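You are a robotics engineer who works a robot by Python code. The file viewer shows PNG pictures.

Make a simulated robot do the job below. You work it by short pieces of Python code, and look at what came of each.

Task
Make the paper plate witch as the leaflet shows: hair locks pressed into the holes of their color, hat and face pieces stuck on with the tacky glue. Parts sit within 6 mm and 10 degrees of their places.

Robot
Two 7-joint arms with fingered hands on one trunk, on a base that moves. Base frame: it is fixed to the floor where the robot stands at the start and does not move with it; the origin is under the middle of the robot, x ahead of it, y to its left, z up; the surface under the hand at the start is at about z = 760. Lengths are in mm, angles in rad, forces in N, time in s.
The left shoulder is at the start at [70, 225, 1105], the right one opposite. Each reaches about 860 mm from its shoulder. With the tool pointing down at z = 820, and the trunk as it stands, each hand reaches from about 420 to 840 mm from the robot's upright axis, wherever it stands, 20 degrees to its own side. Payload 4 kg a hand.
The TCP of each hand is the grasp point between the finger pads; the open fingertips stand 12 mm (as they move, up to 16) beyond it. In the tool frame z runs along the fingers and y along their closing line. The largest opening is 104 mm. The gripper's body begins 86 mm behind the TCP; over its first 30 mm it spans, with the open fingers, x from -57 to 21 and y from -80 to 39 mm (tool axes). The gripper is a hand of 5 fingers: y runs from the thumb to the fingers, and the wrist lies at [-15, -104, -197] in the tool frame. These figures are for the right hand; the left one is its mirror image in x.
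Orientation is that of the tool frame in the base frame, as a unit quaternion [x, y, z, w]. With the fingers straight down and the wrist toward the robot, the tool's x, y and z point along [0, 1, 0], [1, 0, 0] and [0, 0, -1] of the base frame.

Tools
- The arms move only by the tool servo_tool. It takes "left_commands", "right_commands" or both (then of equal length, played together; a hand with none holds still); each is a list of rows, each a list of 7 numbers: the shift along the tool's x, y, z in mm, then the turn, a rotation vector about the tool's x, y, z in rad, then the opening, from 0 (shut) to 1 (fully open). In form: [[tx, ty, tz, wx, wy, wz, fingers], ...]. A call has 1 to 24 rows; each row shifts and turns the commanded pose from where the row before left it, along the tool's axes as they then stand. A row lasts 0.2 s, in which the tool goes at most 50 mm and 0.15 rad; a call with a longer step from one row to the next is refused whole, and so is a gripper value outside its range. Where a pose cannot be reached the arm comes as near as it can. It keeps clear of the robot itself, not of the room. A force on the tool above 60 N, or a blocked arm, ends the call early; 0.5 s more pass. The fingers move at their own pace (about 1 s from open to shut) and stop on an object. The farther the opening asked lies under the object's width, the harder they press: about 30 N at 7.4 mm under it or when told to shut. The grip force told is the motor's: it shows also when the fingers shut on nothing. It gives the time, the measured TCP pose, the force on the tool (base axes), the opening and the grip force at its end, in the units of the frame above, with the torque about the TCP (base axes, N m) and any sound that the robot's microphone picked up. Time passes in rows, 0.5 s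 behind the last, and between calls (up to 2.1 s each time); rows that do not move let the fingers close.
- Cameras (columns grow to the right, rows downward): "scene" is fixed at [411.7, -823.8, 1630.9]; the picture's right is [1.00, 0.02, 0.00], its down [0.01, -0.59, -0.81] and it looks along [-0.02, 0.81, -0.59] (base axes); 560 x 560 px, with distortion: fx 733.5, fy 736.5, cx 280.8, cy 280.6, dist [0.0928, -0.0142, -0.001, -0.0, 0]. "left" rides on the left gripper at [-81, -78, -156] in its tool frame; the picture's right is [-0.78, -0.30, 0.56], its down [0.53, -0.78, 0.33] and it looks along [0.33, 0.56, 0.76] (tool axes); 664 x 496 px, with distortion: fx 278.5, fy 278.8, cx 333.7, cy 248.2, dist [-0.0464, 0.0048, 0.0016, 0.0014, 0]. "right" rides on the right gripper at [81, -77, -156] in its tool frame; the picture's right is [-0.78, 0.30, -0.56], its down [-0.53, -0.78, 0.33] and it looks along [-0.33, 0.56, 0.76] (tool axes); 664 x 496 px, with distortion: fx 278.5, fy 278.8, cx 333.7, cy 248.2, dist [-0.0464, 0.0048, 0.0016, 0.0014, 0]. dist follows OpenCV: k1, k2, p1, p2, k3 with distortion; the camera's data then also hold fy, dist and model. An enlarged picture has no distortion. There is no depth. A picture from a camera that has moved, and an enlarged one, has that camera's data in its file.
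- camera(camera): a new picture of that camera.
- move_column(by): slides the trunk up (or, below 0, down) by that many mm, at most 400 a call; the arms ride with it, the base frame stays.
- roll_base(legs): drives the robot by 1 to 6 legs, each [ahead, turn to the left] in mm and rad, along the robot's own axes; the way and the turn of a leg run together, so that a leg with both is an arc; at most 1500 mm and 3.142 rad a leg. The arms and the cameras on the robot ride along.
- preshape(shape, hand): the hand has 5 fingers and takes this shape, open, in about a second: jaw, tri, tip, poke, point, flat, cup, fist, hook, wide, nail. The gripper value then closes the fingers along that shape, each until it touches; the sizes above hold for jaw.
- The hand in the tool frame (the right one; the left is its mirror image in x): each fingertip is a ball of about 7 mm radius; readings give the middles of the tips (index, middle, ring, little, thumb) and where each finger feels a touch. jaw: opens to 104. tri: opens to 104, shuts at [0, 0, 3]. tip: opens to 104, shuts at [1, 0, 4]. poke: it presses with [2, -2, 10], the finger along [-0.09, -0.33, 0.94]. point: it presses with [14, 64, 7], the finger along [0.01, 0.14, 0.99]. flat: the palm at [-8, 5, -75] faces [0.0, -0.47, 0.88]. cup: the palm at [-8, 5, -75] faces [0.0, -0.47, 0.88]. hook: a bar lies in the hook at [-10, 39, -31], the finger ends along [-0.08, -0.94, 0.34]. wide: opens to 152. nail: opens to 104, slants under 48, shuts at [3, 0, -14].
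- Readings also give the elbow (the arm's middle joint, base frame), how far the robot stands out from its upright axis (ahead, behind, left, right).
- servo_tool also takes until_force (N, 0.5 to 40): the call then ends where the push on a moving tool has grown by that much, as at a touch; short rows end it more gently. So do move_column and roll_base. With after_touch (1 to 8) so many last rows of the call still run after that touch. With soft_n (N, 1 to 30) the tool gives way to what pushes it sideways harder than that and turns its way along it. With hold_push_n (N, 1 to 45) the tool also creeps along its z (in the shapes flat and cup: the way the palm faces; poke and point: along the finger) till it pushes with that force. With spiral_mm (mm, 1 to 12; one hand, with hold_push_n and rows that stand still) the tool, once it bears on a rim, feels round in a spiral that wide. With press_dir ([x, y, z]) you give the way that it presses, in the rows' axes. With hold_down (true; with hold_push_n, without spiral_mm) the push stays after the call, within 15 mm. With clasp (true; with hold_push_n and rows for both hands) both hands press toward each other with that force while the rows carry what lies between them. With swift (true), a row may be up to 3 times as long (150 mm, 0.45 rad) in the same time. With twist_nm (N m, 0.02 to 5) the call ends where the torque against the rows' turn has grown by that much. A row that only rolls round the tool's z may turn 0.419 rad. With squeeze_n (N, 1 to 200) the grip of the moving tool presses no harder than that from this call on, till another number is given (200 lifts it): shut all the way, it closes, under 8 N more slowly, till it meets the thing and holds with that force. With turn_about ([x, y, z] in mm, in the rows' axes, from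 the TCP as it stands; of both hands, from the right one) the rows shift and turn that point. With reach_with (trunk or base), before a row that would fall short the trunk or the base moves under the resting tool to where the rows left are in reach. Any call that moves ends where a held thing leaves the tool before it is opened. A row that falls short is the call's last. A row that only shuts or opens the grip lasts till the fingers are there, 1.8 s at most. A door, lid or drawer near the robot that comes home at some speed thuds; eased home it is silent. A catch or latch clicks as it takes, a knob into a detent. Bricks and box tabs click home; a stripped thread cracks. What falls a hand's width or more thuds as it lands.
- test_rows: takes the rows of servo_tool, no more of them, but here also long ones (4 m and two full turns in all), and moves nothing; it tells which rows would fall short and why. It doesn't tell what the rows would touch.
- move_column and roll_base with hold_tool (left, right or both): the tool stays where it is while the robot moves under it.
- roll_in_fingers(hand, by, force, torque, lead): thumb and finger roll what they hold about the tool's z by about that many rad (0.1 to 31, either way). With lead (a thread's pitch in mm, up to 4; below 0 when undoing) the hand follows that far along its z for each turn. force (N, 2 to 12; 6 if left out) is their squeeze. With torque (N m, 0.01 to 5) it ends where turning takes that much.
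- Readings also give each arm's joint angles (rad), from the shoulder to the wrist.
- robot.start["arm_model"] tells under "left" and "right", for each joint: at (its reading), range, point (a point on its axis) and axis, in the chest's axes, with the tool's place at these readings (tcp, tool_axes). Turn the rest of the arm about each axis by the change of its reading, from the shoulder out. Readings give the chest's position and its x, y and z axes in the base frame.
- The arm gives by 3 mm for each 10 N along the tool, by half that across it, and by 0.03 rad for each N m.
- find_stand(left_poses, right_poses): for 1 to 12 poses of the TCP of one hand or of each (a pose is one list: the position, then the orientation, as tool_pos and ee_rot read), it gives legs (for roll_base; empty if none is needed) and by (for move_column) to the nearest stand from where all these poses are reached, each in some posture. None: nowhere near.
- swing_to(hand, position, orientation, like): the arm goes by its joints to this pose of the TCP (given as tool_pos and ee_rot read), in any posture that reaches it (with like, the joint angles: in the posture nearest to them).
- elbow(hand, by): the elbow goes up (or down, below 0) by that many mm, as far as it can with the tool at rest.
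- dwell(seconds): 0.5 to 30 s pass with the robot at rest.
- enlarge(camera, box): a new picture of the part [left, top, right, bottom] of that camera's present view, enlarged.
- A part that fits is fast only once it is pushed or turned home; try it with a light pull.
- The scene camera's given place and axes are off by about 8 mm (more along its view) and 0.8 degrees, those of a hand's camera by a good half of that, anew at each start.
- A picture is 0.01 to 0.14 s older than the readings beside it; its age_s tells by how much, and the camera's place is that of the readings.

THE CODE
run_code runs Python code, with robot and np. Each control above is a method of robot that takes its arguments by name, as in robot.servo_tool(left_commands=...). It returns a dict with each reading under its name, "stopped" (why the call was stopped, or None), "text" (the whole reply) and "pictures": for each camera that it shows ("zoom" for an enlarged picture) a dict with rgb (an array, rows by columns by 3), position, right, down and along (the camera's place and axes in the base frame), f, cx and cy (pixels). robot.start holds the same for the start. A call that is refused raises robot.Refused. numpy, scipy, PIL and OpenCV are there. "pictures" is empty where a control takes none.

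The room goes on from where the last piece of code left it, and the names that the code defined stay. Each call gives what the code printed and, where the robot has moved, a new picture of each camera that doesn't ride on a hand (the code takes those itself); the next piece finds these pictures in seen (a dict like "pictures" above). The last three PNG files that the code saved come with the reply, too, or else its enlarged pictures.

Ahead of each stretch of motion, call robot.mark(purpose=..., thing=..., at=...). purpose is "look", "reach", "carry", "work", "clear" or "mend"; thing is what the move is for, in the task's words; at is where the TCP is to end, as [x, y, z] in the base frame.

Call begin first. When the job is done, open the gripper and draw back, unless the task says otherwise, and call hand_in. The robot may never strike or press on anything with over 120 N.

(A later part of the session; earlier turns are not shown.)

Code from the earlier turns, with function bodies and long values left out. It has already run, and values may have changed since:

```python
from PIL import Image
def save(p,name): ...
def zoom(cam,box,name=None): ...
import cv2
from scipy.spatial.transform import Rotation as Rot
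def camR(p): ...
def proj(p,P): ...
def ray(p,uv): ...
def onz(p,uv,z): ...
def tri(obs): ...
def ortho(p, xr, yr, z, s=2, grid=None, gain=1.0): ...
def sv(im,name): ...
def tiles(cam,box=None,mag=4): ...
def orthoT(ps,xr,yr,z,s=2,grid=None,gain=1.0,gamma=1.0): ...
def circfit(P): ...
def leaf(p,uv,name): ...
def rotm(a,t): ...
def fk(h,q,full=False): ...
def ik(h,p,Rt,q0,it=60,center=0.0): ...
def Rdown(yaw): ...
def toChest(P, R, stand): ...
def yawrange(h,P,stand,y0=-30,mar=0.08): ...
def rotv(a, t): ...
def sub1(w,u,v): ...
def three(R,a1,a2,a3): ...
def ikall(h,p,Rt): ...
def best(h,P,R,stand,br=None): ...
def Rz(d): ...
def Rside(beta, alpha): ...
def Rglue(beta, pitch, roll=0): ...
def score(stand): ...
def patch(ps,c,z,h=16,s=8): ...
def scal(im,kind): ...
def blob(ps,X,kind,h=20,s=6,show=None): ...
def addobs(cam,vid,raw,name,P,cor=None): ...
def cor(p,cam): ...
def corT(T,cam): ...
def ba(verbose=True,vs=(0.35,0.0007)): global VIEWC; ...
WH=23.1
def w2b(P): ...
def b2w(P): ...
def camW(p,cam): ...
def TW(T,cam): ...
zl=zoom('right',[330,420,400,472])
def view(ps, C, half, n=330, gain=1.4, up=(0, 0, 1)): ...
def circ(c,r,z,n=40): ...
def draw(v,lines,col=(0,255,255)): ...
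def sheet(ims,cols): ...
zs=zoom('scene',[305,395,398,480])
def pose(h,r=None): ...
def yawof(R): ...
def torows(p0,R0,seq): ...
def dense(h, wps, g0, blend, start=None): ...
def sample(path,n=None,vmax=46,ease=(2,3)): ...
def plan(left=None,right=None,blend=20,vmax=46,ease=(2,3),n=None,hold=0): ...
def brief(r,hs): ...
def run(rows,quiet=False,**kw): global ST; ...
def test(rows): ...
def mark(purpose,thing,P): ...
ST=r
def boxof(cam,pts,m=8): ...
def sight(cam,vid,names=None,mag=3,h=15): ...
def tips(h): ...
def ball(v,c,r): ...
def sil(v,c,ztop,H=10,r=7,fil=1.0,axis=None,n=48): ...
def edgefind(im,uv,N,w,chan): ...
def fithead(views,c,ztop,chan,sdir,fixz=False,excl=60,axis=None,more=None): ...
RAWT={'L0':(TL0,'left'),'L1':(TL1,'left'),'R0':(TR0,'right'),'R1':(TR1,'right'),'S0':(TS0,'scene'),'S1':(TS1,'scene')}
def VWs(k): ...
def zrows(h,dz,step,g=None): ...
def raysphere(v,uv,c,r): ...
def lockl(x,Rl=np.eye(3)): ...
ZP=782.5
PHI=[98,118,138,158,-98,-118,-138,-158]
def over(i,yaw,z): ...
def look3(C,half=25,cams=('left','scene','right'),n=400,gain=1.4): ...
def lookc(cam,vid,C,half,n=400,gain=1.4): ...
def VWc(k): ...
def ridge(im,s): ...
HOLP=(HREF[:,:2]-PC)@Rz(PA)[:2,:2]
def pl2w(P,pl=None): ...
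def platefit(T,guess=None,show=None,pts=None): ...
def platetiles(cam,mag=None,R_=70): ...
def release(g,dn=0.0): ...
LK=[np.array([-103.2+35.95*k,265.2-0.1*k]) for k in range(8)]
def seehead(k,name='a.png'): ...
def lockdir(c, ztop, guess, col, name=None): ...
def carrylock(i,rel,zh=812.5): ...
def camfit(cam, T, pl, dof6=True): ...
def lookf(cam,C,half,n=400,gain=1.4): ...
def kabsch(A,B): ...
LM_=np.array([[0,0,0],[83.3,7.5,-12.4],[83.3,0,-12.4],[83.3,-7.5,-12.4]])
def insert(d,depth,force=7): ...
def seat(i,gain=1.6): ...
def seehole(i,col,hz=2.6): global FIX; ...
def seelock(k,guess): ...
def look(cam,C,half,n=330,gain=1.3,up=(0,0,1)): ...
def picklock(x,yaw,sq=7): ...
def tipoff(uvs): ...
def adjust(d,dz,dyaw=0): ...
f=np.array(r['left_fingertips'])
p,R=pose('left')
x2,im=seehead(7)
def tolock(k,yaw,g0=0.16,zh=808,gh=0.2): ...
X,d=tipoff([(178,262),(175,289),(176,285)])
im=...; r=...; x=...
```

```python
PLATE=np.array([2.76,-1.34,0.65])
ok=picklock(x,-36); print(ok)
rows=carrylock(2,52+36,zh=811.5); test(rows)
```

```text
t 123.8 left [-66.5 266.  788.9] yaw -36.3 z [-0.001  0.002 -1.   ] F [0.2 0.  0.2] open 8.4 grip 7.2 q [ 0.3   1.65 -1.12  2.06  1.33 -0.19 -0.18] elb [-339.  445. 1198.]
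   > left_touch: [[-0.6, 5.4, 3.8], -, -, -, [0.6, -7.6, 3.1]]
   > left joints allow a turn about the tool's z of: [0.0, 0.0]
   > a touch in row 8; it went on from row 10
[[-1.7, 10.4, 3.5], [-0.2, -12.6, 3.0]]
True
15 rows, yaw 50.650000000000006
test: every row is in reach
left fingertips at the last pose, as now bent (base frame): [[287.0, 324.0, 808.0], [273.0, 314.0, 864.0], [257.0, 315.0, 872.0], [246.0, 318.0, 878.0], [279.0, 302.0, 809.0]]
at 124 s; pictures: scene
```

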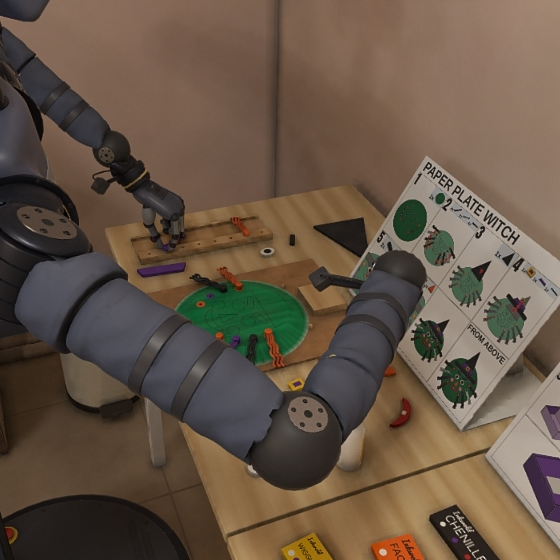

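```python
r=run(rows); print(r['left_fingertips'])
x,pls,Va,Vb=seehole(2,'purple')
```

```text
t 127.6 left [-33.6  71.2 810.4] yaw 50.8 z [-0.009  0.001 -1.   ] F [-0.6  0.1  0.3] open 6.3 grip 7.2 q [ 1.08  0.67 -1.74  2.22  0.58 -1.96  2.46] elb [-106.  306. 1059.]
   > left_touch: [[-0.1, 6.6, 4.8], -, -, -, [0.2, -7.6, 3.2]]
   > left joints allow a turn about the tool's z of: [1.92, -0.524]
[[-1.2, 10.2, 4.4], [8.5, -2.3, -58.0], [24.7, -4.1, -65.1], [37.4, -5.8, -71.0], [-2.6, -11.3, 2.9]]
plate(scene) [ 2.77 -1.33  0.65] 1.0
left plate seen at offset [-0.33 -0.06 -0.11 -1.22] vis 1.00
right plate seen at offset [-0.67  0.91 -0.02  0.42] vis 1.00
model head [-32.2  71.6 807.8]
at 128 s; pictures: scene, a.png
```

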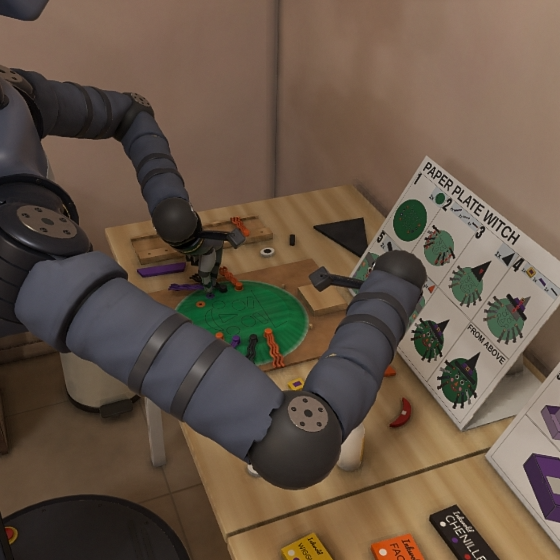

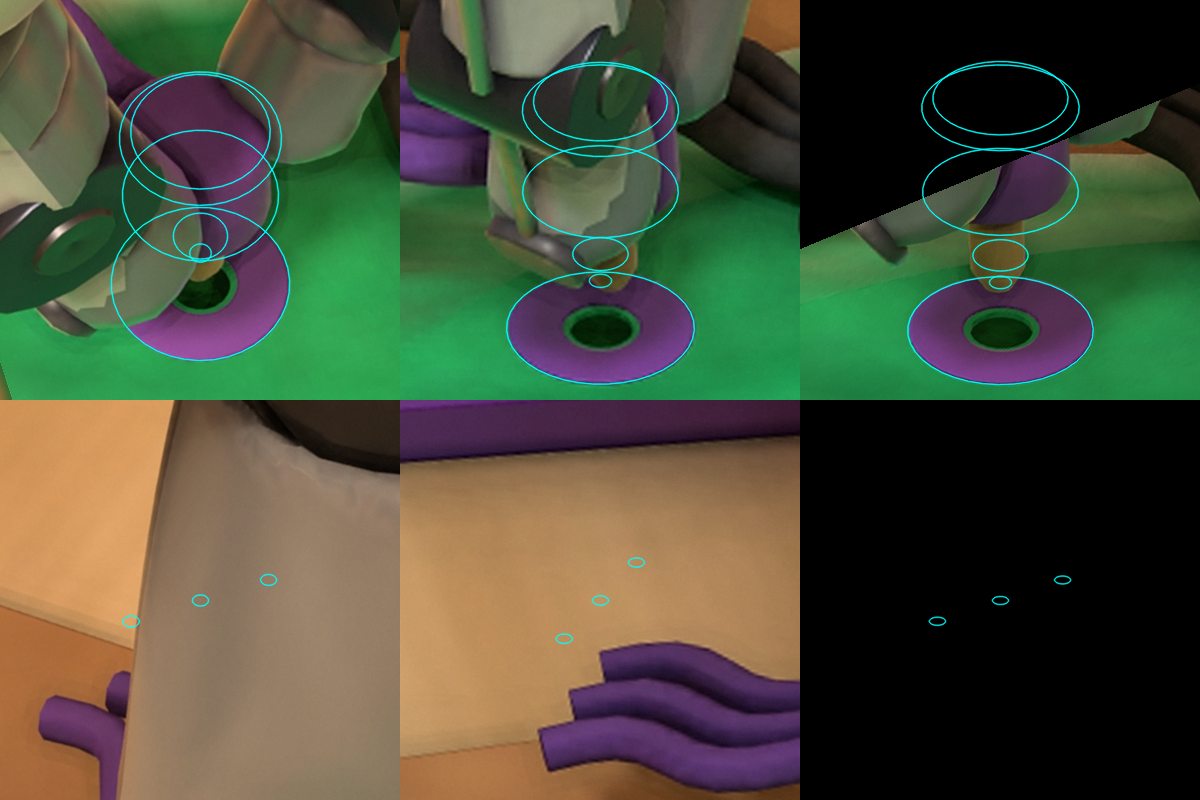

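```python
X,d=tipoff([(200,272),(208,287),(197,287)])
E1,e=tri([(Vb[0],(44,317)),(Vb[1],(144,351))]); E2,e2=tri([(Vb[0],(111,291)),(Vb[1],(173,308))]); print(E1,e,E2,e2)
E3=onz(Vb[1],(202,268),2*E2[2]-E1[2])
hd=onz(Va[0],(196,133),x[2]+1.0)
A=np.vstack([LM_,[0,0,-20.3]]); Rl,t=kabsch(A,np.vstack([hd,E1,E2,E3,X])); print(t.round(1),Rot.from_matrix(Rl).as_euler('ZYX',degrees=True).round(1),(A@Rl.T+t-np.vstack([hd,E1,E2,E3,X])).round(1))
```

```text
tip [-32.1  69.  788.9] [0.3 0.2 0.1] correction [-0.2  2.7]
[-104.07879507  110.32877626  789.79947359] [np.float64(0.013582483415248486), np.float64(0.013582483415082343)] [-99.72062151 116.34908249 789.9729986 ] [np.float64(0.13557521021171645), np.float64(0.13557521021168797)]
[-32.3  70.2 809. ] [145.3   4.6   1.7] [[ 0.1 -0.4  0.2]
 [-0.2  0.1  0.4]
 [-0.3  0.2 -0. ]
 [-0.3  0.3 -0.4]
 [ 0.7 -0.2 -0.2]]
at 128 s; pictures: none, as the robot has not moved
```

```python
def square(i,Rl,t,ztop=806.0):
    p,R=pose('left'); Rc=Rz(PHI[i]+pls[2])@Rl.T; ht=np.r_[pl2w(HOLP[i],pls),ztop]
    return run(plan(left=[(ht+Rc@(p-t),Rc@R,0)],vmax=30,ease=(1,1)))
r=square(2,Rl,t+[-0.3,0,0])
x,pls,Va,Vb=seehole(2,'purple')
```

```text
t 128.3 left [-32.9  72.8 808.7] yaw 44.0 z [-0.046  0.078 -0.996] F [-0.4  0.2  0.1] open 6.6 grip 7.3 q [ 1.11  0.64 -1.78  2.2   0.58 -1.96  2.34] elb [-100.  302. 1063.]
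   > left_touch: [[-0.1, 6.0, 3.6], -, -, -, [1.2, -6.7, 3.0]]
   > left joints allow a turn about the tool's z of: [1.92, -0.524]
plate(scene) [ 2.77 -1.34  0.65] 1.0
left plate seen at offset [-0.34 -0.36 -0.34 -1.59] vis 1.00
right plate seen at offset [-0.4   0.96 -0.02  0.52] vis 1.00
model head [-32.2  71.6 806.1]
at 128 s; pictures: scene, a.png
```

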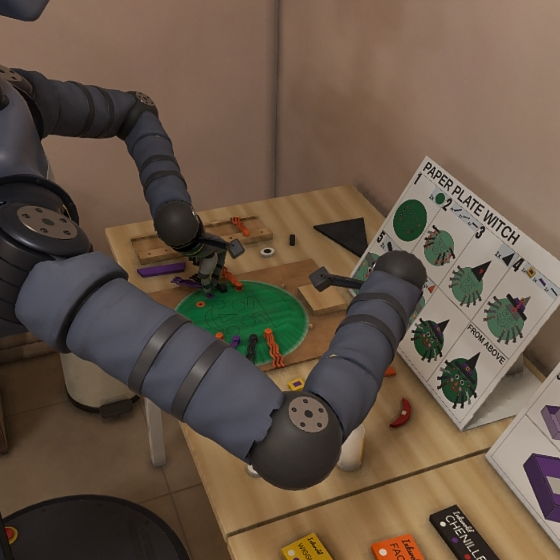

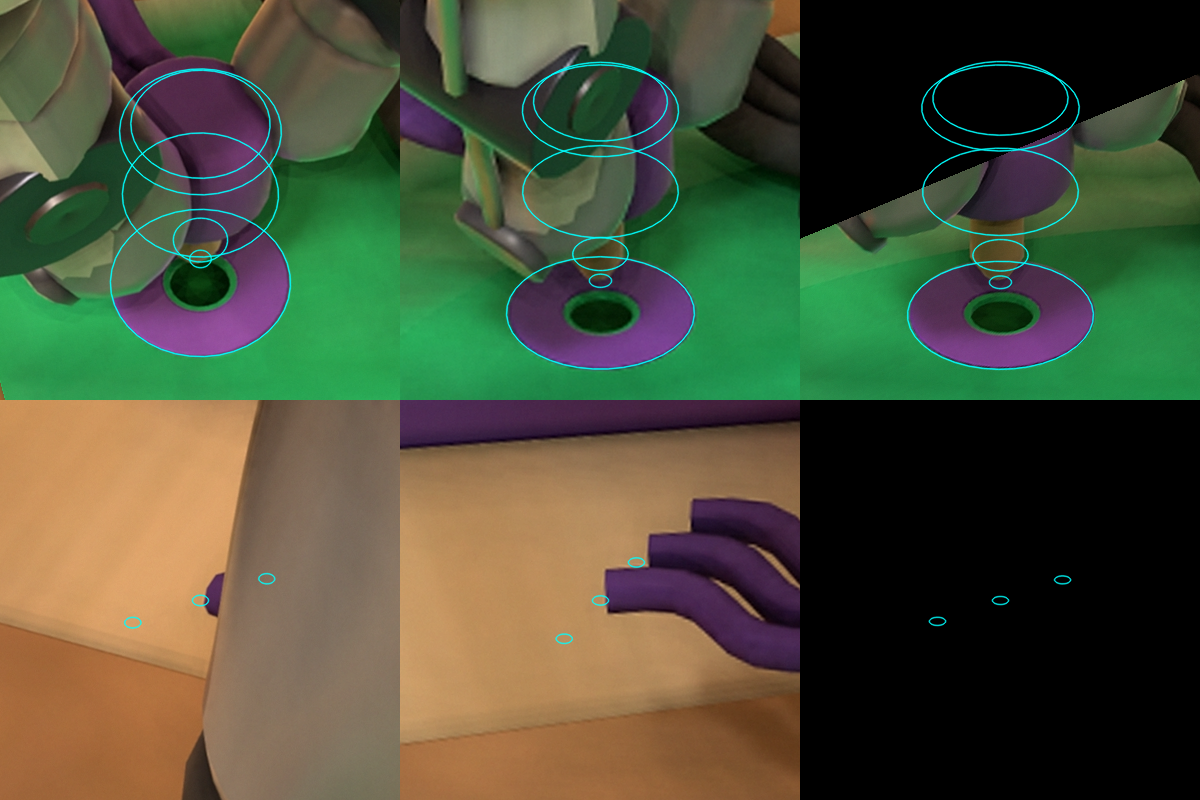

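```python
print(ST['left_fingertips'])
X,d=tipoff([(200,258),(200,277),(197,276)])
E1,e=tri([(Vb[0],(210,196)),(Vb[1],(207,191))]); E2=onz(Vb[1],(249,153),E1[2]); dd=E2-X; print(E1,e,E2,np.degrees(np.arctan2(dd[1],dd[0])),np.hypot(*dd[:2]))
```

```text
[[-1.2, 10.2, 4.4], [8.5, -2.3, -58.0], [24.7, -4.1, -65.1], [37.4, -5.8, -71.0], [0.3, -12.4, 2.6]]
tip [-32.3  71.  787. ] [0.2 0.1 0.1] correction [0.1 0.6]
[-93.87865418 127.15698413 794.20362977] [np.float64(0.0891256808551387), np.float64(0.08912568085488656)] [-88.32818339 132.80659115 794.20362977] 132.19977634326673 83.37856783693427
at 128 s; pictures: none, as the robot has not moved
```

```python
def insert(d,depth,force=7,dyaw=0):
    p,R=pose('left'); mark('work','hair lock',p+[d[0],d[1],-depth]); p2=p+[d[0],d[1],-0.7]; n=int(np.ceil((depth-0.7)/2)); R2=Rz(dyaw)@R
    seq=[(p2,R2,0)]+[(p2-[0,0,(depth-0.7)*k/n],R2,0) for k in range(1,n+1)]
    r=run({'left':torows(p,R,seq)},until_force=force); print(r['left_fingertips']); return r
def endcheck(i,pl,cam='scene'):
    hole=pl2w(HOLP[i],pl); x=np.r_[hole,ZP+10.3]; E=LM_[1:]@Rz(PHI[i]+pl[2]).T+x
    v=look(cam,E[1],25,400,1.5); return draw(v,[circ(e,0.8,e[2]) for e in E])
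r=insert(d*0.6,X[2]+20.5-792.5+2.8,dyaw=5.5)
PLATE=seat(2,1.6); sv(endcheck(2,PLATE),'b.png')
```

```text
STOPPED stopped in row 10 (left hand): the force on the tool changed by as much as was asked; the commanded pose now lies on the row's line, as far along as the tool got
t 131.0 left [-30.8  72.7 793.8] yaw 49.9 z [-0.053  0.07  -0.996] F [0.3 0.4 0.5] open 7.2 grip 7.2 q [ 1.12  0.61 -1.82  2.14  0.64 -1.96  2.45] elb [ -93.  290. 1063.]
   > left_touch: [[0.7, 6.4, 4.2], -, -, -, [-1.6, -7.9, 4.6]]
   > left joints allow a turn about the tool's z of: [1.92, -0.524]
   > heard: snap
   > stopped in row 10 (left hand): the force on the tool changed by as much as was asked; the commanded pose now lies on the row's line, as far along as the tool got
[[-1.2, 10.2, 4.4], [8.5, -2.3, -58.0], [24.7, -4.1, -65.1], [37.4, -5.8, -71.0], [-1.1, -11.7, 3.3]]
plate [ 2.8  -0.41  0.59] 1.0
at 131 s; pictures: scene, a.png, b.png
```

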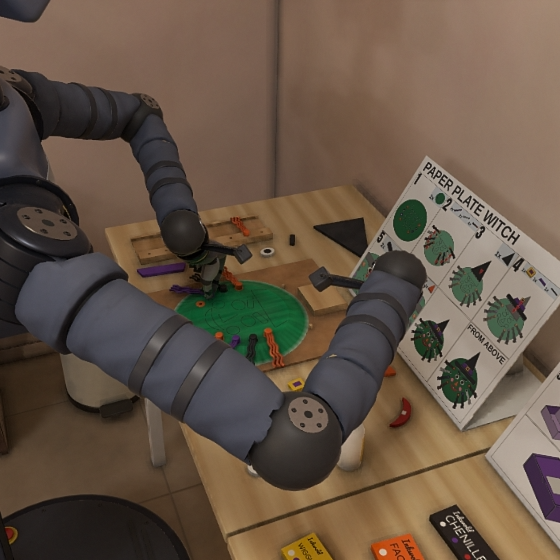

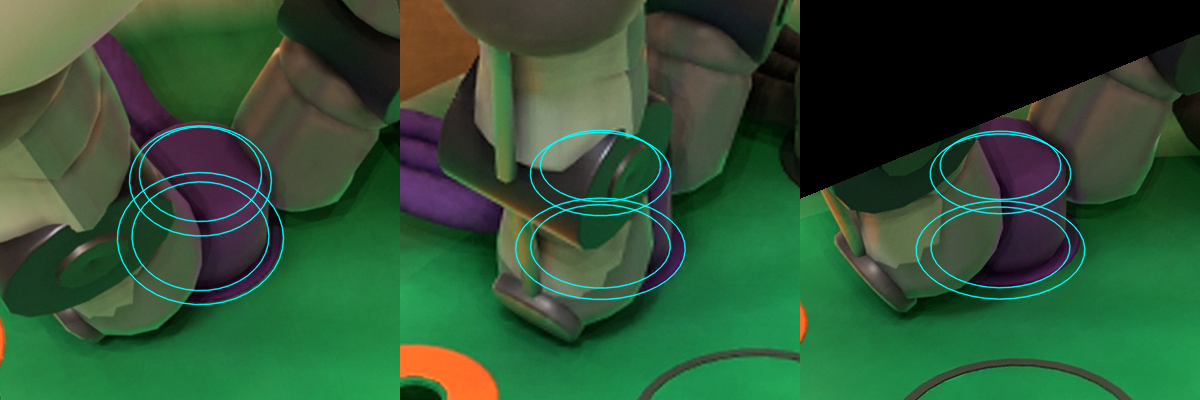

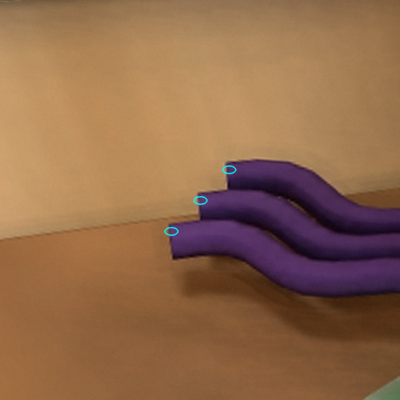

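```python
test(plan(left=[((-57,54,820),Rdown(68),0),((-57,54,794),Rdown(68),0)]))
r=tolock(6,-3)
x,PLATE=seelock(6,90)
```

```text
test: every row is in reach
left fingertips at the last pose, as now bent (base frame): [[267.0, 300.0, 790.0], [258.0, 287.0, 853.0], [241.0, 285.0, 859.0], [229.0, 283.0, 865.0], [267.0, 277.0, 791.0]]
12 rows
t 135.3 left [112.1 263.4 809.3] yaw -3.3 z [-0.003  0.001 -1.   ] F [-0.1 -0.4 -0.2] open 21.7 grip 0.2 q [ 1.51  1.22 -2.09  1.78  0.75 -0.55  1.05] elb [-214.  425. 1173.]
   > left joints allow a turn about the tool's z of: [0.175, -2.618]
head 6 [112.1 264.3 786.5] 0.03 -0.17
(array([ 2.81432027, -0.33647533,  0.59271017]), np.float64(1.0))
at 135 s; pictures: scene, a.png
```

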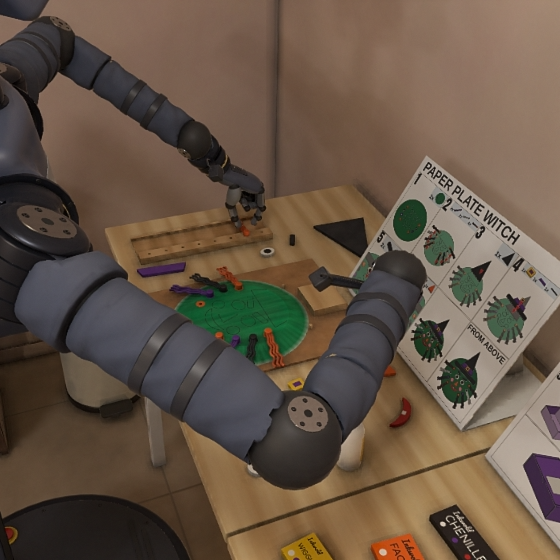

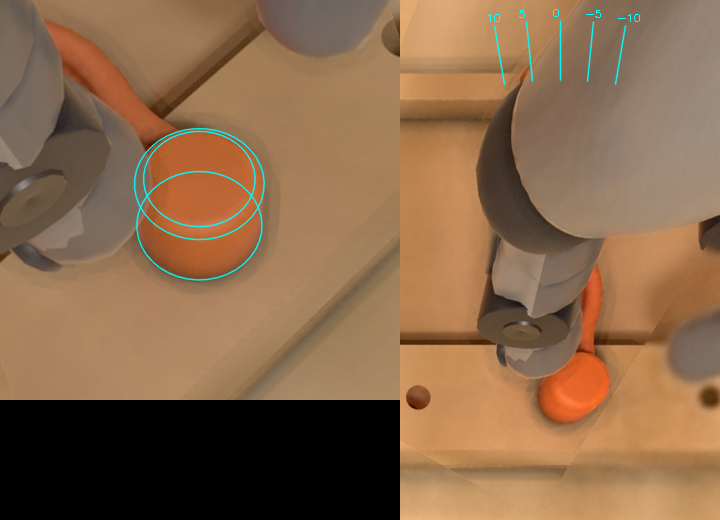

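```python
ok=picklock(x,-3); print(ok)
rows=carrylock(3,93,zh=810.5); tt=robot.test_rows(left_commands=rows['left']); print(tt['text'])
if ok and 'every row' in tt['text']:
    r=run(rows); print(r['left_fingertips'])
    x,pls,Va,Vb=seehole(3,'orange')
```

```text
t 138.9 left [112.7 264.5 788.8] yaw -2.7 z [ 0.004 -0.002 -1.   ] F [-0.2 -0.5  0.2] open 11.1 grip 7.2 q [ 1.43  1.19 -2.06  1.74  0.67 -0.52  1.13] elb [-209.  417. 1163.]
   > left_touch: [[-0.3, 7.3, 3.1], -, -, -, [0.5, -6.7, 4.0]]
   > left joints allow a turn about the tool's z of: [0.175, -2.618]
   > a touch in row 8; it went on from row 10
[[-0.6, 11.9, 4.4], [0.6, -13.2, 2.4]]
True
13 rows, yaw 65.59271017210361
every row is in reach
left fingertips at the last pose, as now bent (base frame): [[267.0, 301.0, 806.0], [257.0, 286.0, 858.0], [241.0, 283.0, 866.0], [229.0, 282.0, 873.0], [265.0, 276.0, 806.0]]
t 142.0 left [-57.9  53.8 808.3] yaw 65.4 z [ 0.001  0.006 -1.   ] F [ 0.3 -0.   0.6] open 10.9 grip 3.2 q [ 1.22  0.51 -1.91  2.18  0.87 -1.99  2.91] elb [ -71.  261. 1083.]
   > left_touch: [[0.6, 6.2, 3.4], -, -, -, [0.6, -6.8, 2.7]]
   > left joints allow a turn about the tool's z of: [2.269, 0.0]
[[-0.6, 11.9, 4.4], [8.0, -3.1, -56.0], [24.7, -5.1, -63.3], [36.1, -7.2, -69.0], [0.6, -13.2, 2.4]]
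plate(scene) [ 2.81 -0.34  0.59] 1.0
left plate seen at offset [-1.32 -1.1  -0.03 -0.13] vis 1.00
right plate seen at offset [-0.35  0.55 -0.03  0.61] vis 1.00
model head [-57.   54.2 805.7]
at 142 s; pictures: scene, a.png
```

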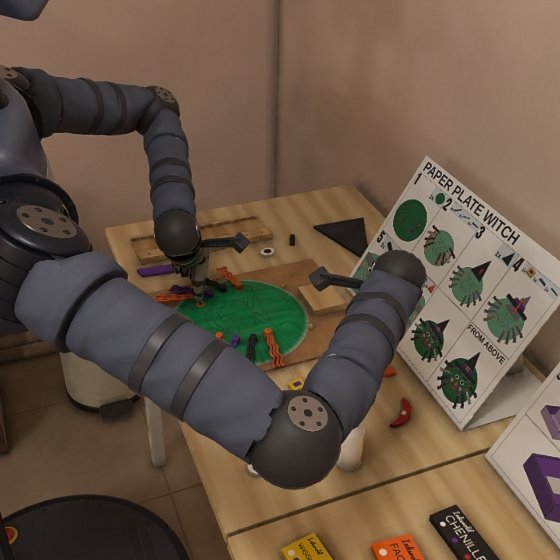

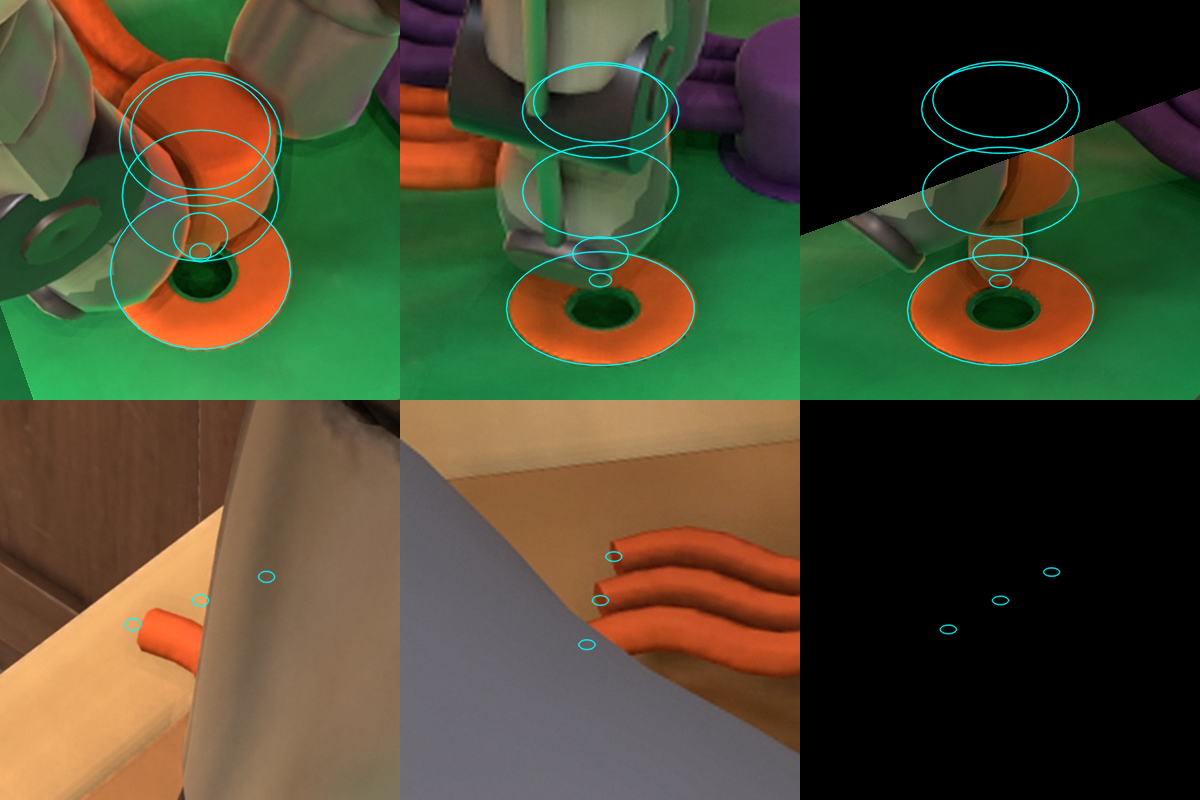

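```python
r=insert((0.3,0.3),807.2-792.5+2.8)
PLATE=seat(3,1.6)
```

```text
t 144.5 left [-57.3  55.1 793.2] yaw 65.3 z [ 0.002  0.005 -1.   ] F [0.4 0.1 2.8] open 11.4 grip 6.2 q [ 1.2   0.51 -1.93  2.15  0.84 -1.96  2.9 ] elb [ -71.  259. 1074.]
   > left_touch: [[-0.8, 8.5, 4.6], -, -, -, [0.1, -6.9, 4.0]]
   > left joints allow a turn about the tool's z of: [2.269, -0.175]
   > heard: snap
[[-0.6, 11.1, 4.6], [7.9, -4.3, -54.9], [24.3, -6.1, -62.1], [35.5, -7.0, -67.0], [0.6, -13.2, 2.4]]
plate [ 2.47 -0.47  0.65] 1.0
at 144 s; pictures: scene, a.png
```

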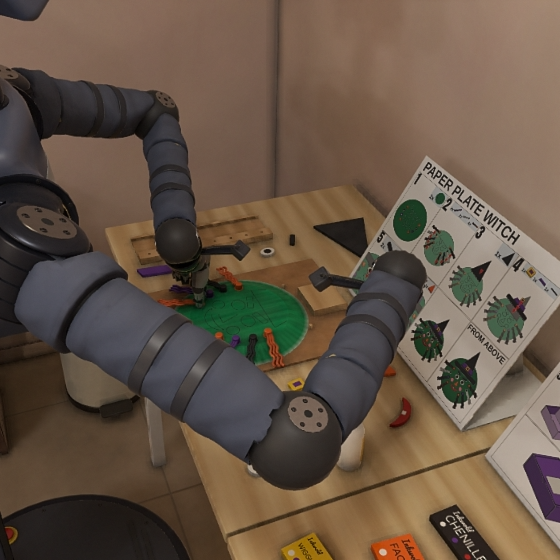

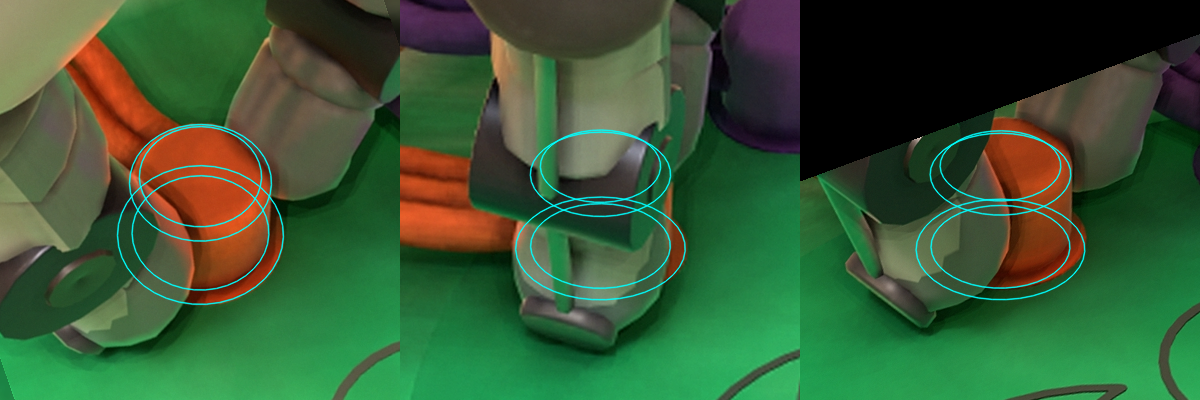

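```python
zs2=zoom('scene',[305,395,398,480]); 
BV=[view([camW(zl,'right')],(43,-375,822),80,480),view([camW(zs,'scene')],(43,-375,822),80,480)]
def tipfind(v):
    im=v['rgb'].astype(int); m=(im[...,2]>im[...,1]+25)&(im[...,0]>im[...,1]+10); rr,cc=np.nonzero(m); k=rr<rr.min()+4; return (cc[k].mean(),rr.min()+3)
uv=[tipfind(v) for v in BV]; BOT,e=tri(list(zip(BV,uv))); print(uv,BOT,e)
TR3=tiles('right',[0,170,340,420],3); TL5=None
sv(orthoT(TW(TR3,'right'),(-110,230),(-370,-170),767,3.2,20,1.5),'a.png')
v=look('scene',(-85,218,763),60,600); sv(v['rgb'],'b.png')
v2=look('scene',(100,-208,763),45,600); sv(v2['rgb'],'c.png')
```

```text
[(np.float64(236.5), np.int64(118)), (np.float64(243.5), np.int64(109))] [  44.53254592 -373.74910374  881.23146802] [np.float64(0.4981777537512417), np.float64(0.498177753751198)]
at 144 s; pictures: a.png, b.png, c.png
```

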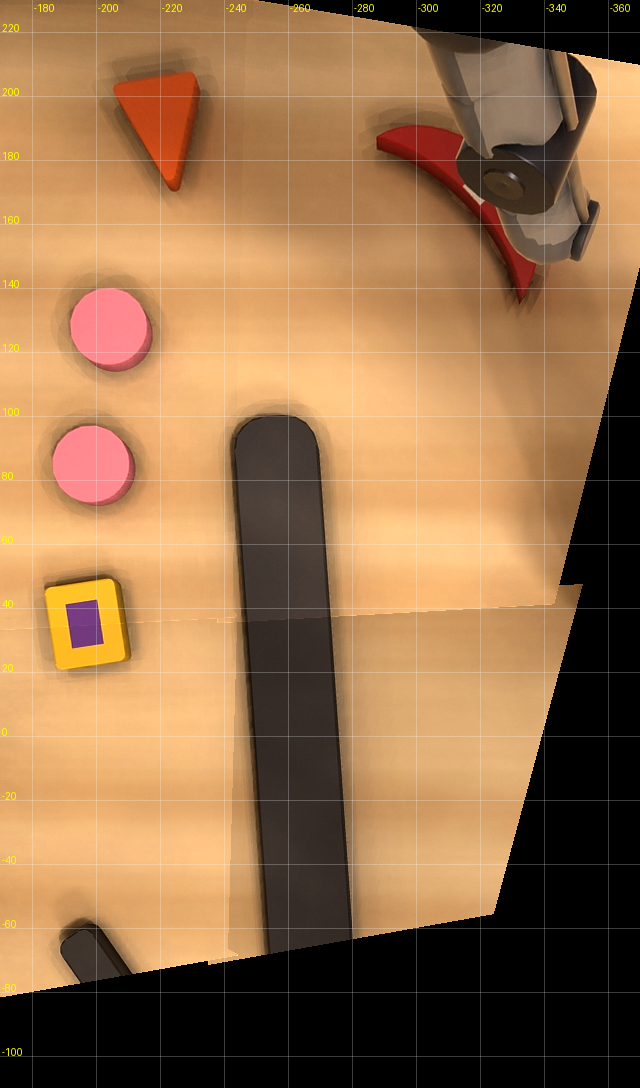

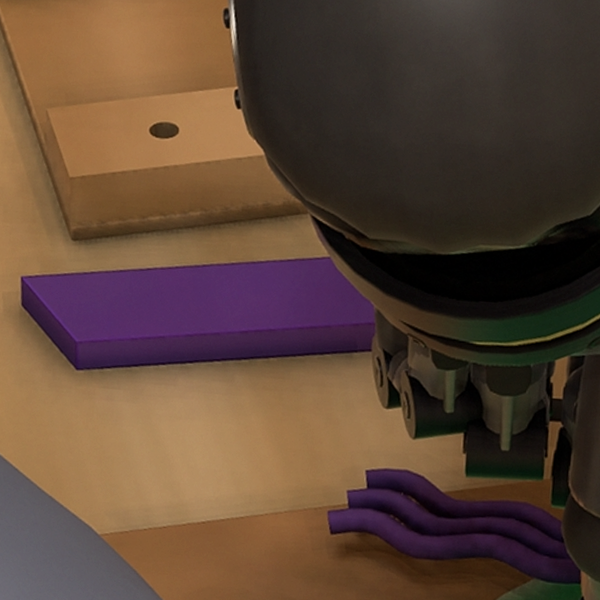

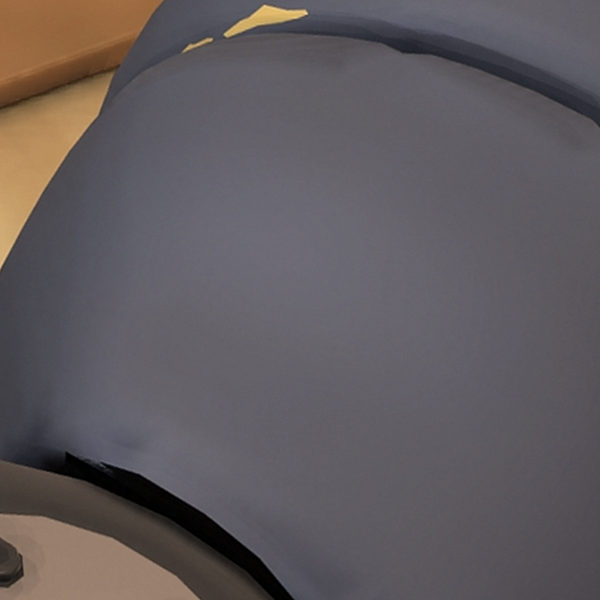

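```python
ZT=760.0
def stand():
    c=b2w(ST['chest position']); ax=np.array(ST['chest axes'][0]); return (c[0],c[1],np.degrees(np.arctan2(ax[1],ax[0]))-WH,c[2])
RB=Rside(38,6); GB=np.r_[BOT[:2],ZT+63]-RB[:,2]*1.0
pre=GB-RB[:,2]*55
for n,P,R in [('pre',pre,RB),('grasp',GB,RB),('glue',(70,0,845),Rglue(40,22,0))]:
    print(n,[best('right',P,R,stand(),[b]) for b in (0,1)])
p,R=pose('left')
LW=[(p+[0,0,70],R,0.2),((300,200,860),Rdown(0),1.0,-65),((330,205,830),Rdown(-3),1.0)]
RWp=[((90,-350,960),Rside(55,55),1.0),(pre+[5,0,70],Rside(40,15),1.0),(pre,RB,1.0)]
rows=plan(left=LW,right=RWp,blend=25); print(len(rows['left'])); test(rows)
def clear(h,rows,obst):
    p,R=pose(h); sx=1 if h=='right' else -1; out=[]
    pts=np.array([[6,59,3],[-11,59,4],[-28,60,0],[-43,57,-19],[0,-60,2],[0,-62,-40],[0,68,-50],[-45,65,-60],[0,0,-90],[-45,0,-90],[0,-60,-90],[81,-77,-156],[-15,-104,-197]])*[sx,1,1]
    for r in rows:
        p=p+R@r[:3]; R=R@Rot.from_rotvec(r[3:6]).as_matrix(); Q=p+pts@R.T; out.append(obst(Q).min())
    return np.round(out)
dbot=lambda Q:np.hypot(np.linalg.norm(Q[:,:2]-BOT[:2],axis=1),np.maximum(Q[:,2]-860,0))-19
print(clear('right',rows['right'],dbot)); print(clear('right',rows['right'],lambda Q:Q[:,2]-ZT))
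```

```text
pre [(np.float64(0.57), 0, 125, array([ 0.17,  1.22, -1.36,  1.94, -1.33, -1.18, -2.41]), array([  96., -528., -131.])), (np.float64(0.57), 1, 90, array([-0.57,  0.87, -0.34,  1.94,  1.52,  0.67,  0.67]), array([ -31., -474., -193.]))]
grasp [(np.float64(0.6), 0, 40, array([-0.49,  0.36, -0.02,  1.89, -2.05, -0.16, -2.41]), array([ -59., -340., -282.])), (np.float64(0.63), 1, 35, array([-0.49,  0.29,  0.03,  1.89,  0.72,  0.11,  1.07]), array([ -62., -319., -288.]))]
glue [(np.float64(0.82), 0, 55, array([ 0.62,  0.44, -1.16,  1.69,  1.52, -0.44, -2.16]), array([ 255., -351., -244.])), (np.float64(0.82), 1, 55, array([ 0.62,  0.44, -1.16,  1.69, -1.62,  0.44,  0.98]), array([ 255., -351., -244.]))]
22
test: every row is in reach
left fingertips at the last pose, as now bent (base frame): [[573.0, 583.0, 823.0], [556.0, 587.0, 881.0], [548.0, 602.0, 889.0], [544.0, 612.0, 894.0], [550.0, 576.0, 824.0]]
right fingertips at the last pose, as now bent (base frame): [[554.0, -137.0, 834.0], [554.0, -138.0, 817.0], [552.0, -143.0, 801.0], [540.0, -160.0, 788.0], [451.0, -82.0, 828.0]]
[58. 54. 50. 48. 49. 51. 55. 60. 65. 71. 77. 84. 91. 91. 79. 69. 62. 60.
 62. 59. 59. 60.]
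[129. 132. 135. 139. 144. 148. 153. 159. 165. 171. 177. 180. 182. 180.
 167. 154. 138. 122. 104.  68.  41.  28.]
at 144 s; pictures: scene
```

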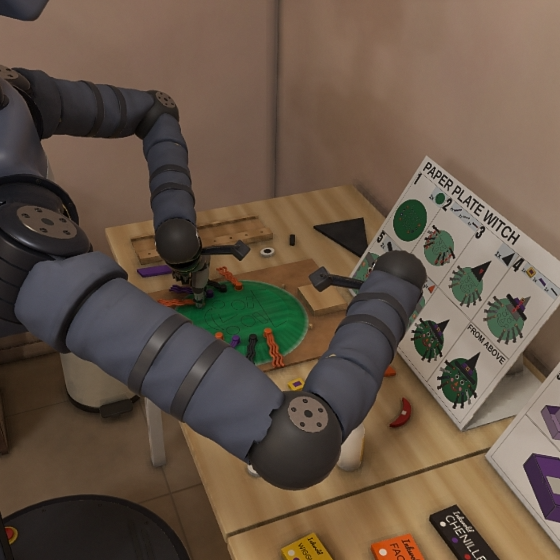

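```python
def letgo(h,thing,g,up=16):
    p,R=pose(h); mark('clear',thing,p+[0,0,up]); d=R.T@np.array([0,0,up])
    return run({h:[[0,0,0,0,0,0,g],[*map(float,d),0,0,0,g]]},quiet=True)
letgo('left','hair lock',0.16)
mark('reach','tacky glue',pre)
rows=plan(left=LW,right=RWp,blend=25,hold=1)
r=run(rows)
pr=robot.camera(camera='right')['pictures']['right']; save(pr,'a.png'); save(robot.camera(camera='left')['pictures']['left'],'b.png')
```

```text
t 152.5 left [329.6 208.3 828.7] yaw -2.9 z [-0.    -0.007 -1.   ] F [-0.2 -0.  -1.4] open 96.9 grip 0.0 q [ 1.43  0.55 -1.95  0.8   1.61 -0.54  0.32] elb [ -56.  276. 1144.]
t 152.5 right [   1.7 -407.6  827.4] yaw -51.9 z [ 0.782  0.614 -0.107] F [-0.9 -0.5 -0.1] open 103.9 grip 0.1 q [-0.62  0.23  0.2   1.93 -0.43  0.17  2.22] elb [-517. -415.  919.]
   > left joints allow a turn about the tool's z of: [0.0, -1.047]
   > right joints allow a turn about the tool's z of: [1.571, -6.283]
at 153 s; pictures: scene, a.png, b.png
```

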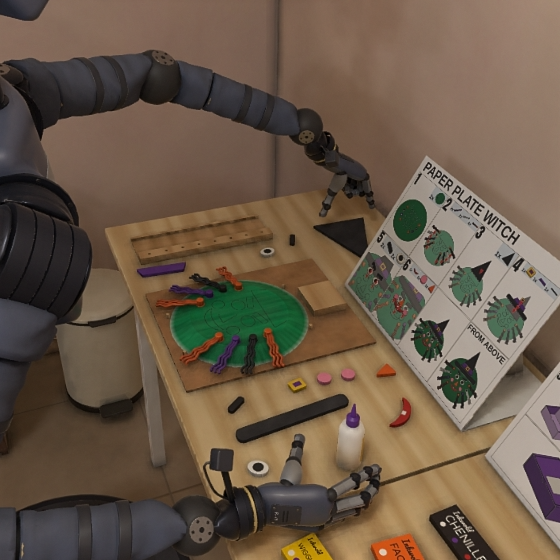

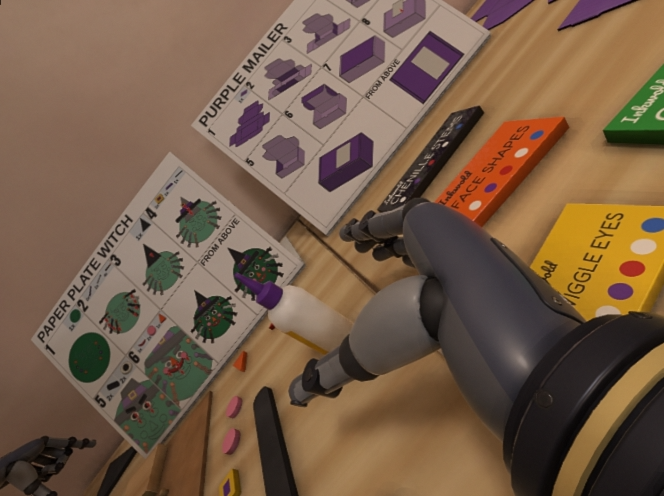

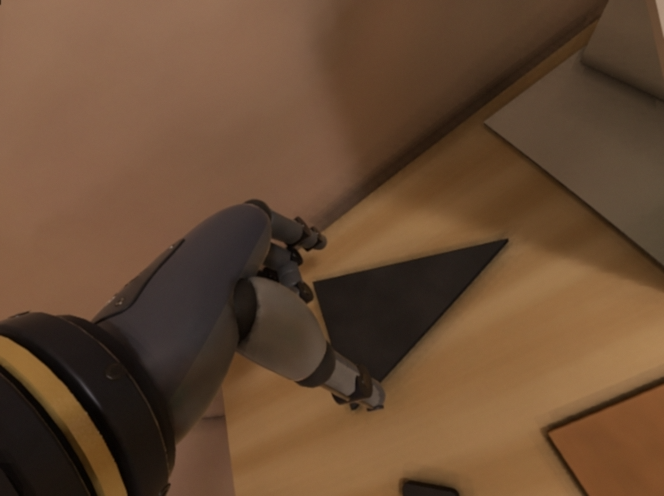

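```python
RAWT['S3']=(tiles('scene',[130,210,425,485],5),'scene'); T=VWs('S3')
PLATE,vs=platefit(T); print(PLATE,vs)
s=3; im=orthoT(T,(-160,60),(-180,180),ZP-2.1,s,None,1.5)
for i in range(8):
    x=np.r_[pl2w(HOLP[i]),0]
    for e in LM_[1:]@Rz(PHI[i]+PLATE[2]).T+x: cv2.circle(im,(int((180-e[1])*s),int((60-e[0])*s)),3,(0,255,255),1,cv2.LINE_AA)
sv(im,'a.png')
V=[look(c,BOT-[0,0,25],40,400) for c in ('right','scene')]
sv(sheet([draw(v,[circ(BOT,1.5,BOT[2]),circ(BOT,10,845),circ(BOT,10,857),circ(BOT,19,830)]) for v in V],2),'b.png')
print(tri([(v,tipfind(v)) for v in V]))
```

```text
[ 2.24431108 -0.54839337  0.74772525] 1.0
(array([  47.29443505, -350.5844314 ,  877.6789474 ]), [np.float64(15.584956224567243), np.float64(15.584956224567305)])
at 159 s; pictures: a.png, b.png
```

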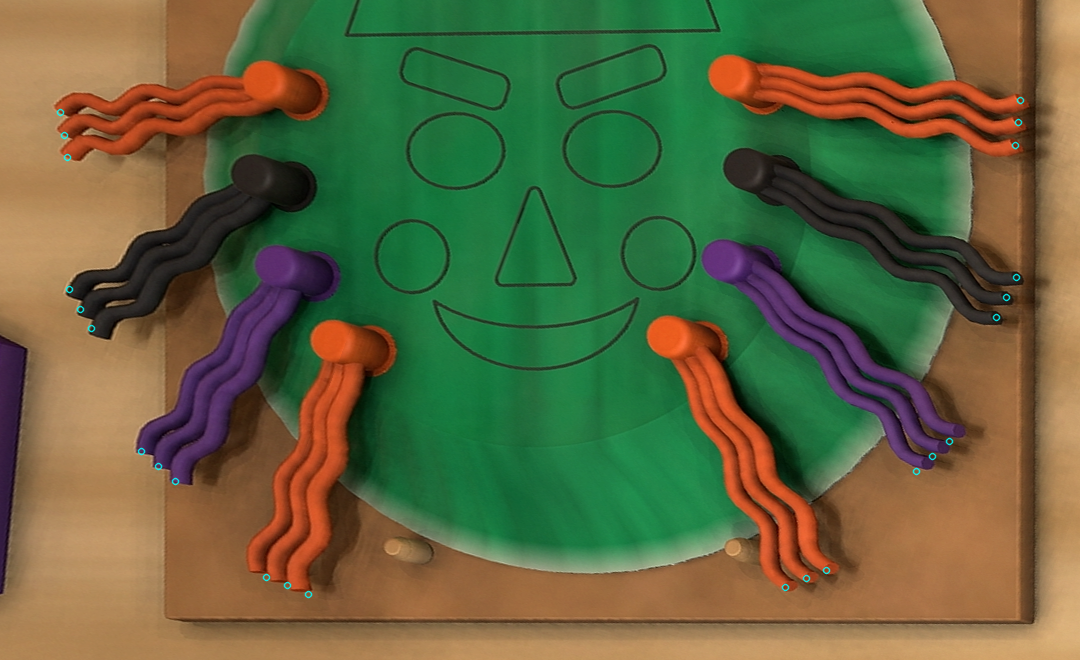

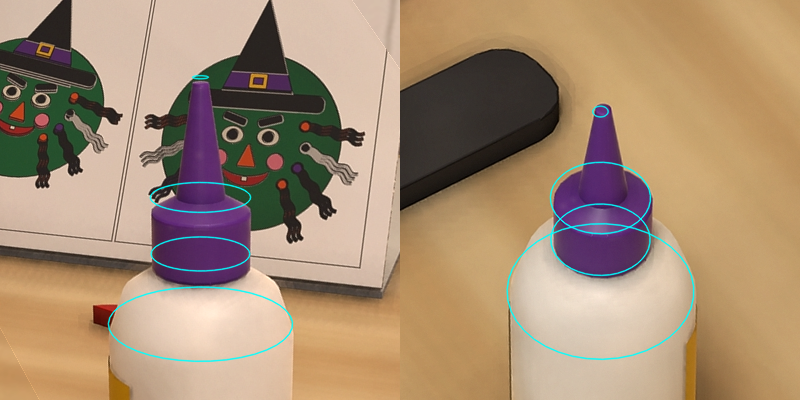

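```python
mark('reach','tacky glue',GB)
rows=plan(right=[(GB,RB,0.7)],vmax=22)
rows['right']+=[[0,0,0,0,0,0,0.7],[0,0,0,0,0,0,0.0]]
r=run(rows,squeeze_n=5); print(r['right_fingertips'])
V=[look(c,BOT-[0,0,50],70,500) for c in ('right','scene')]
sv(sheet([draw(v,[circ(BOT,1.5,BOT[2]),circ(BOT,19,830)]) for v in V],2),'a.png')
```

```text
t 162.5 right [  44.1 -373.   825. ] yaw -51.9 z [ 0.782  0.614 -0.103] F [-0.2 -0.1 -0.2] open 31.4 grip 5.0 q [-0.48  0.19  0.1   1.89 -0.45  0.09  2.18] elb [-478. -398.  897.]
   > left_mean force: [-0.12, -0.22, 0.03]
   > right_mean force: [0.03, 0.0, 0.22]
   > right_touch: [[5.4, 13.6, 2.2], [-10.5, 15.1, 3.2], [-27.1, 14.7, 1.1], -, [0.3, -23.6, 4.0]]
   > right joints allow a turn about the tool's z of: [3.491, -6.283]
[[6.3, 20.2, 4.2], [-10.8, 21.1, 3.6], [-26.6, 20.7, 0.9], [-43.1, 16.2, -12.1], [-0.1, -29.2, 3.1]]
at 163 s; pictures: scene, a.png
```

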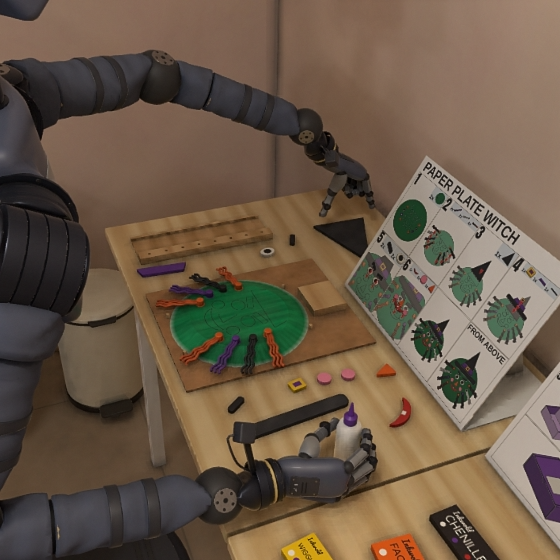

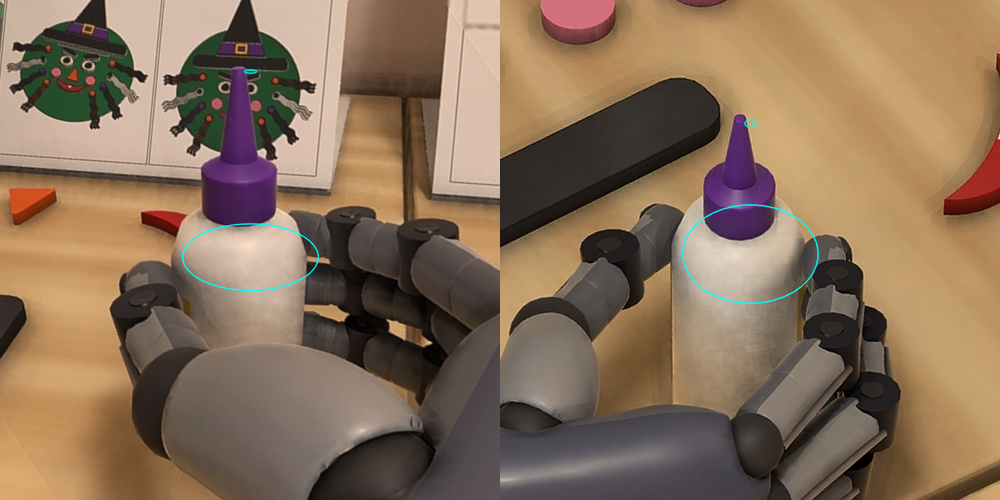

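```python
X,e=tri([(V[0],(237,69)),(V[1],(240,118))]); p,R=pose('right'); NOZ=R.T@(X-p); NAX=R.T@np.array([0,0,1.]); print(X,e,NOZ,NAX)
GRASP=(p.copy(),R.copy())
RG=Rglue(40,20,-10); print('nozzle dir',RG@NAX,np.degrees(np.arccos(-(RG@NAX)[2])))
def atnoz(P,R=None): R=RG if R is None else R; return np.array(P,float)-R@NOZ
def rollpose(a,beta=40,pitch=20): return Rside(beta,pitch)@Rz(-a)
print(np.abs(rollpose(190)-RG).max())
D1=np.r_[pl2w([62,-22]),ZP]
wp=[(p+[0,0,50],R,0),((50,-300,925),rollpose(35,40,18),0),((60,-170,930),rollpose(115),0),(atnoz(D1+[0,-10,70]),RG,0),(atnoz(D1+[0,0,18]),RG,0)]
rows=plan(right=wp,blend=25,vmax=48); print(len(rows['right'])); test(rows)
print(clear('right',rows['right'],lambda Q:Q[:,2]-ZT))
```

```text
[  42.94661682 -370.98923446  881.86630521] [np.float64(0.21092611297367392), np.float64(0.21092611297368494)] [56.58408753 -2.67079458 -5.50096191] [ 0.99468201 -0.00664498 -0.10277908]
nozzle dir [-0.21510115 -0.41451003 -0.88425841] 27.839601889072533
1.3877787807814457e-16
27
test: every row is in reach
right fingertips at the last pose, as now bent (base frame): [[393.0, 303.0, 838.0], [392.0, 309.0, 854.0], [390.0, 312.0, 870.0], [390.0, 306.0, 890.0], [436.0, 285.0, 852.0]]
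[ 43.  81. 101. 118. 126. 130. 127. 122. 117. 114. 112. 111. 111. 113.
 115. 118. 117. 112. 109. 108. 110. 114. 119. 126. 115.  88.  74.]
at 166 s; pictures: scene
```

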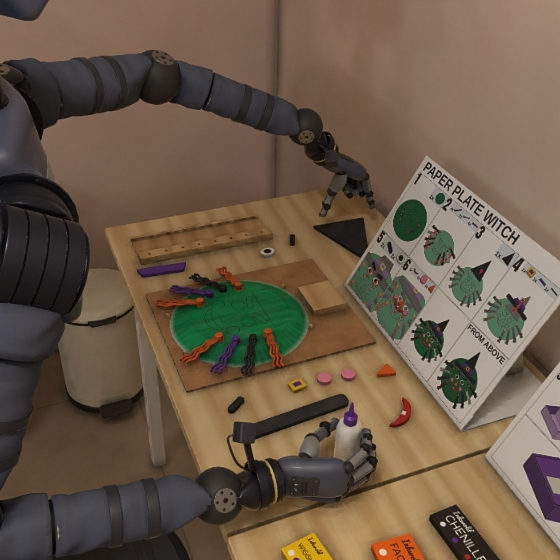

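```python
mark('carry','tacky glue',atnoz(D1+[0,0,18]))
r=run({'right':rows['right'][:13]}); print(r['right_fingertips'])
def nozview(half=35,n=420,cams=('right','scene')):
    p,R=pose('right'); t=p+R@NOZ; V=[look(c,t-R@NAX*5,half,n) for c in cams]
    return V,[draw(v,[np.array([t+[1.5,0,0],t-[1.5,0,0]]),np.array([t+[0,1.5,0],t-[0,1.5,0]]),np.array([t+[0,0,1.5],t-[0,0,1.5]])]) for v in V]
V,ims=nozview(60); sv(sheet(ims,2),'a.png')
```

```text
t 168.8 right [  56.5 -208.4  926.9] yaw 45.3 z [ 0.724  0.605 -0.331] F [ 0.3  0.3 -0.7] open 29.9 grip 4.8 q [-0.26  0.25 -0.08  1.98 -0.96  0.56  1.26] elb [-409. -414.  875.]
   > right_touch: [[5.8, 15.2, 3.5], [-11.0, 14.9, 2.6], [-27.7, 14.1, -0.2], -, [-0.2, -21.9, 2.6]]
   > right joints allow a turn about the tool's z of: [2.094, -3.665]
[[6.3, 20.2, 4.2], [-10.8, 21.1, 3.6], [-27.5, 20.4, 0.0], [-42.7, 15.8, -12.5], [0.4, -28.5, 2.8]]
at 170 s; pictures: scene, a.png
```

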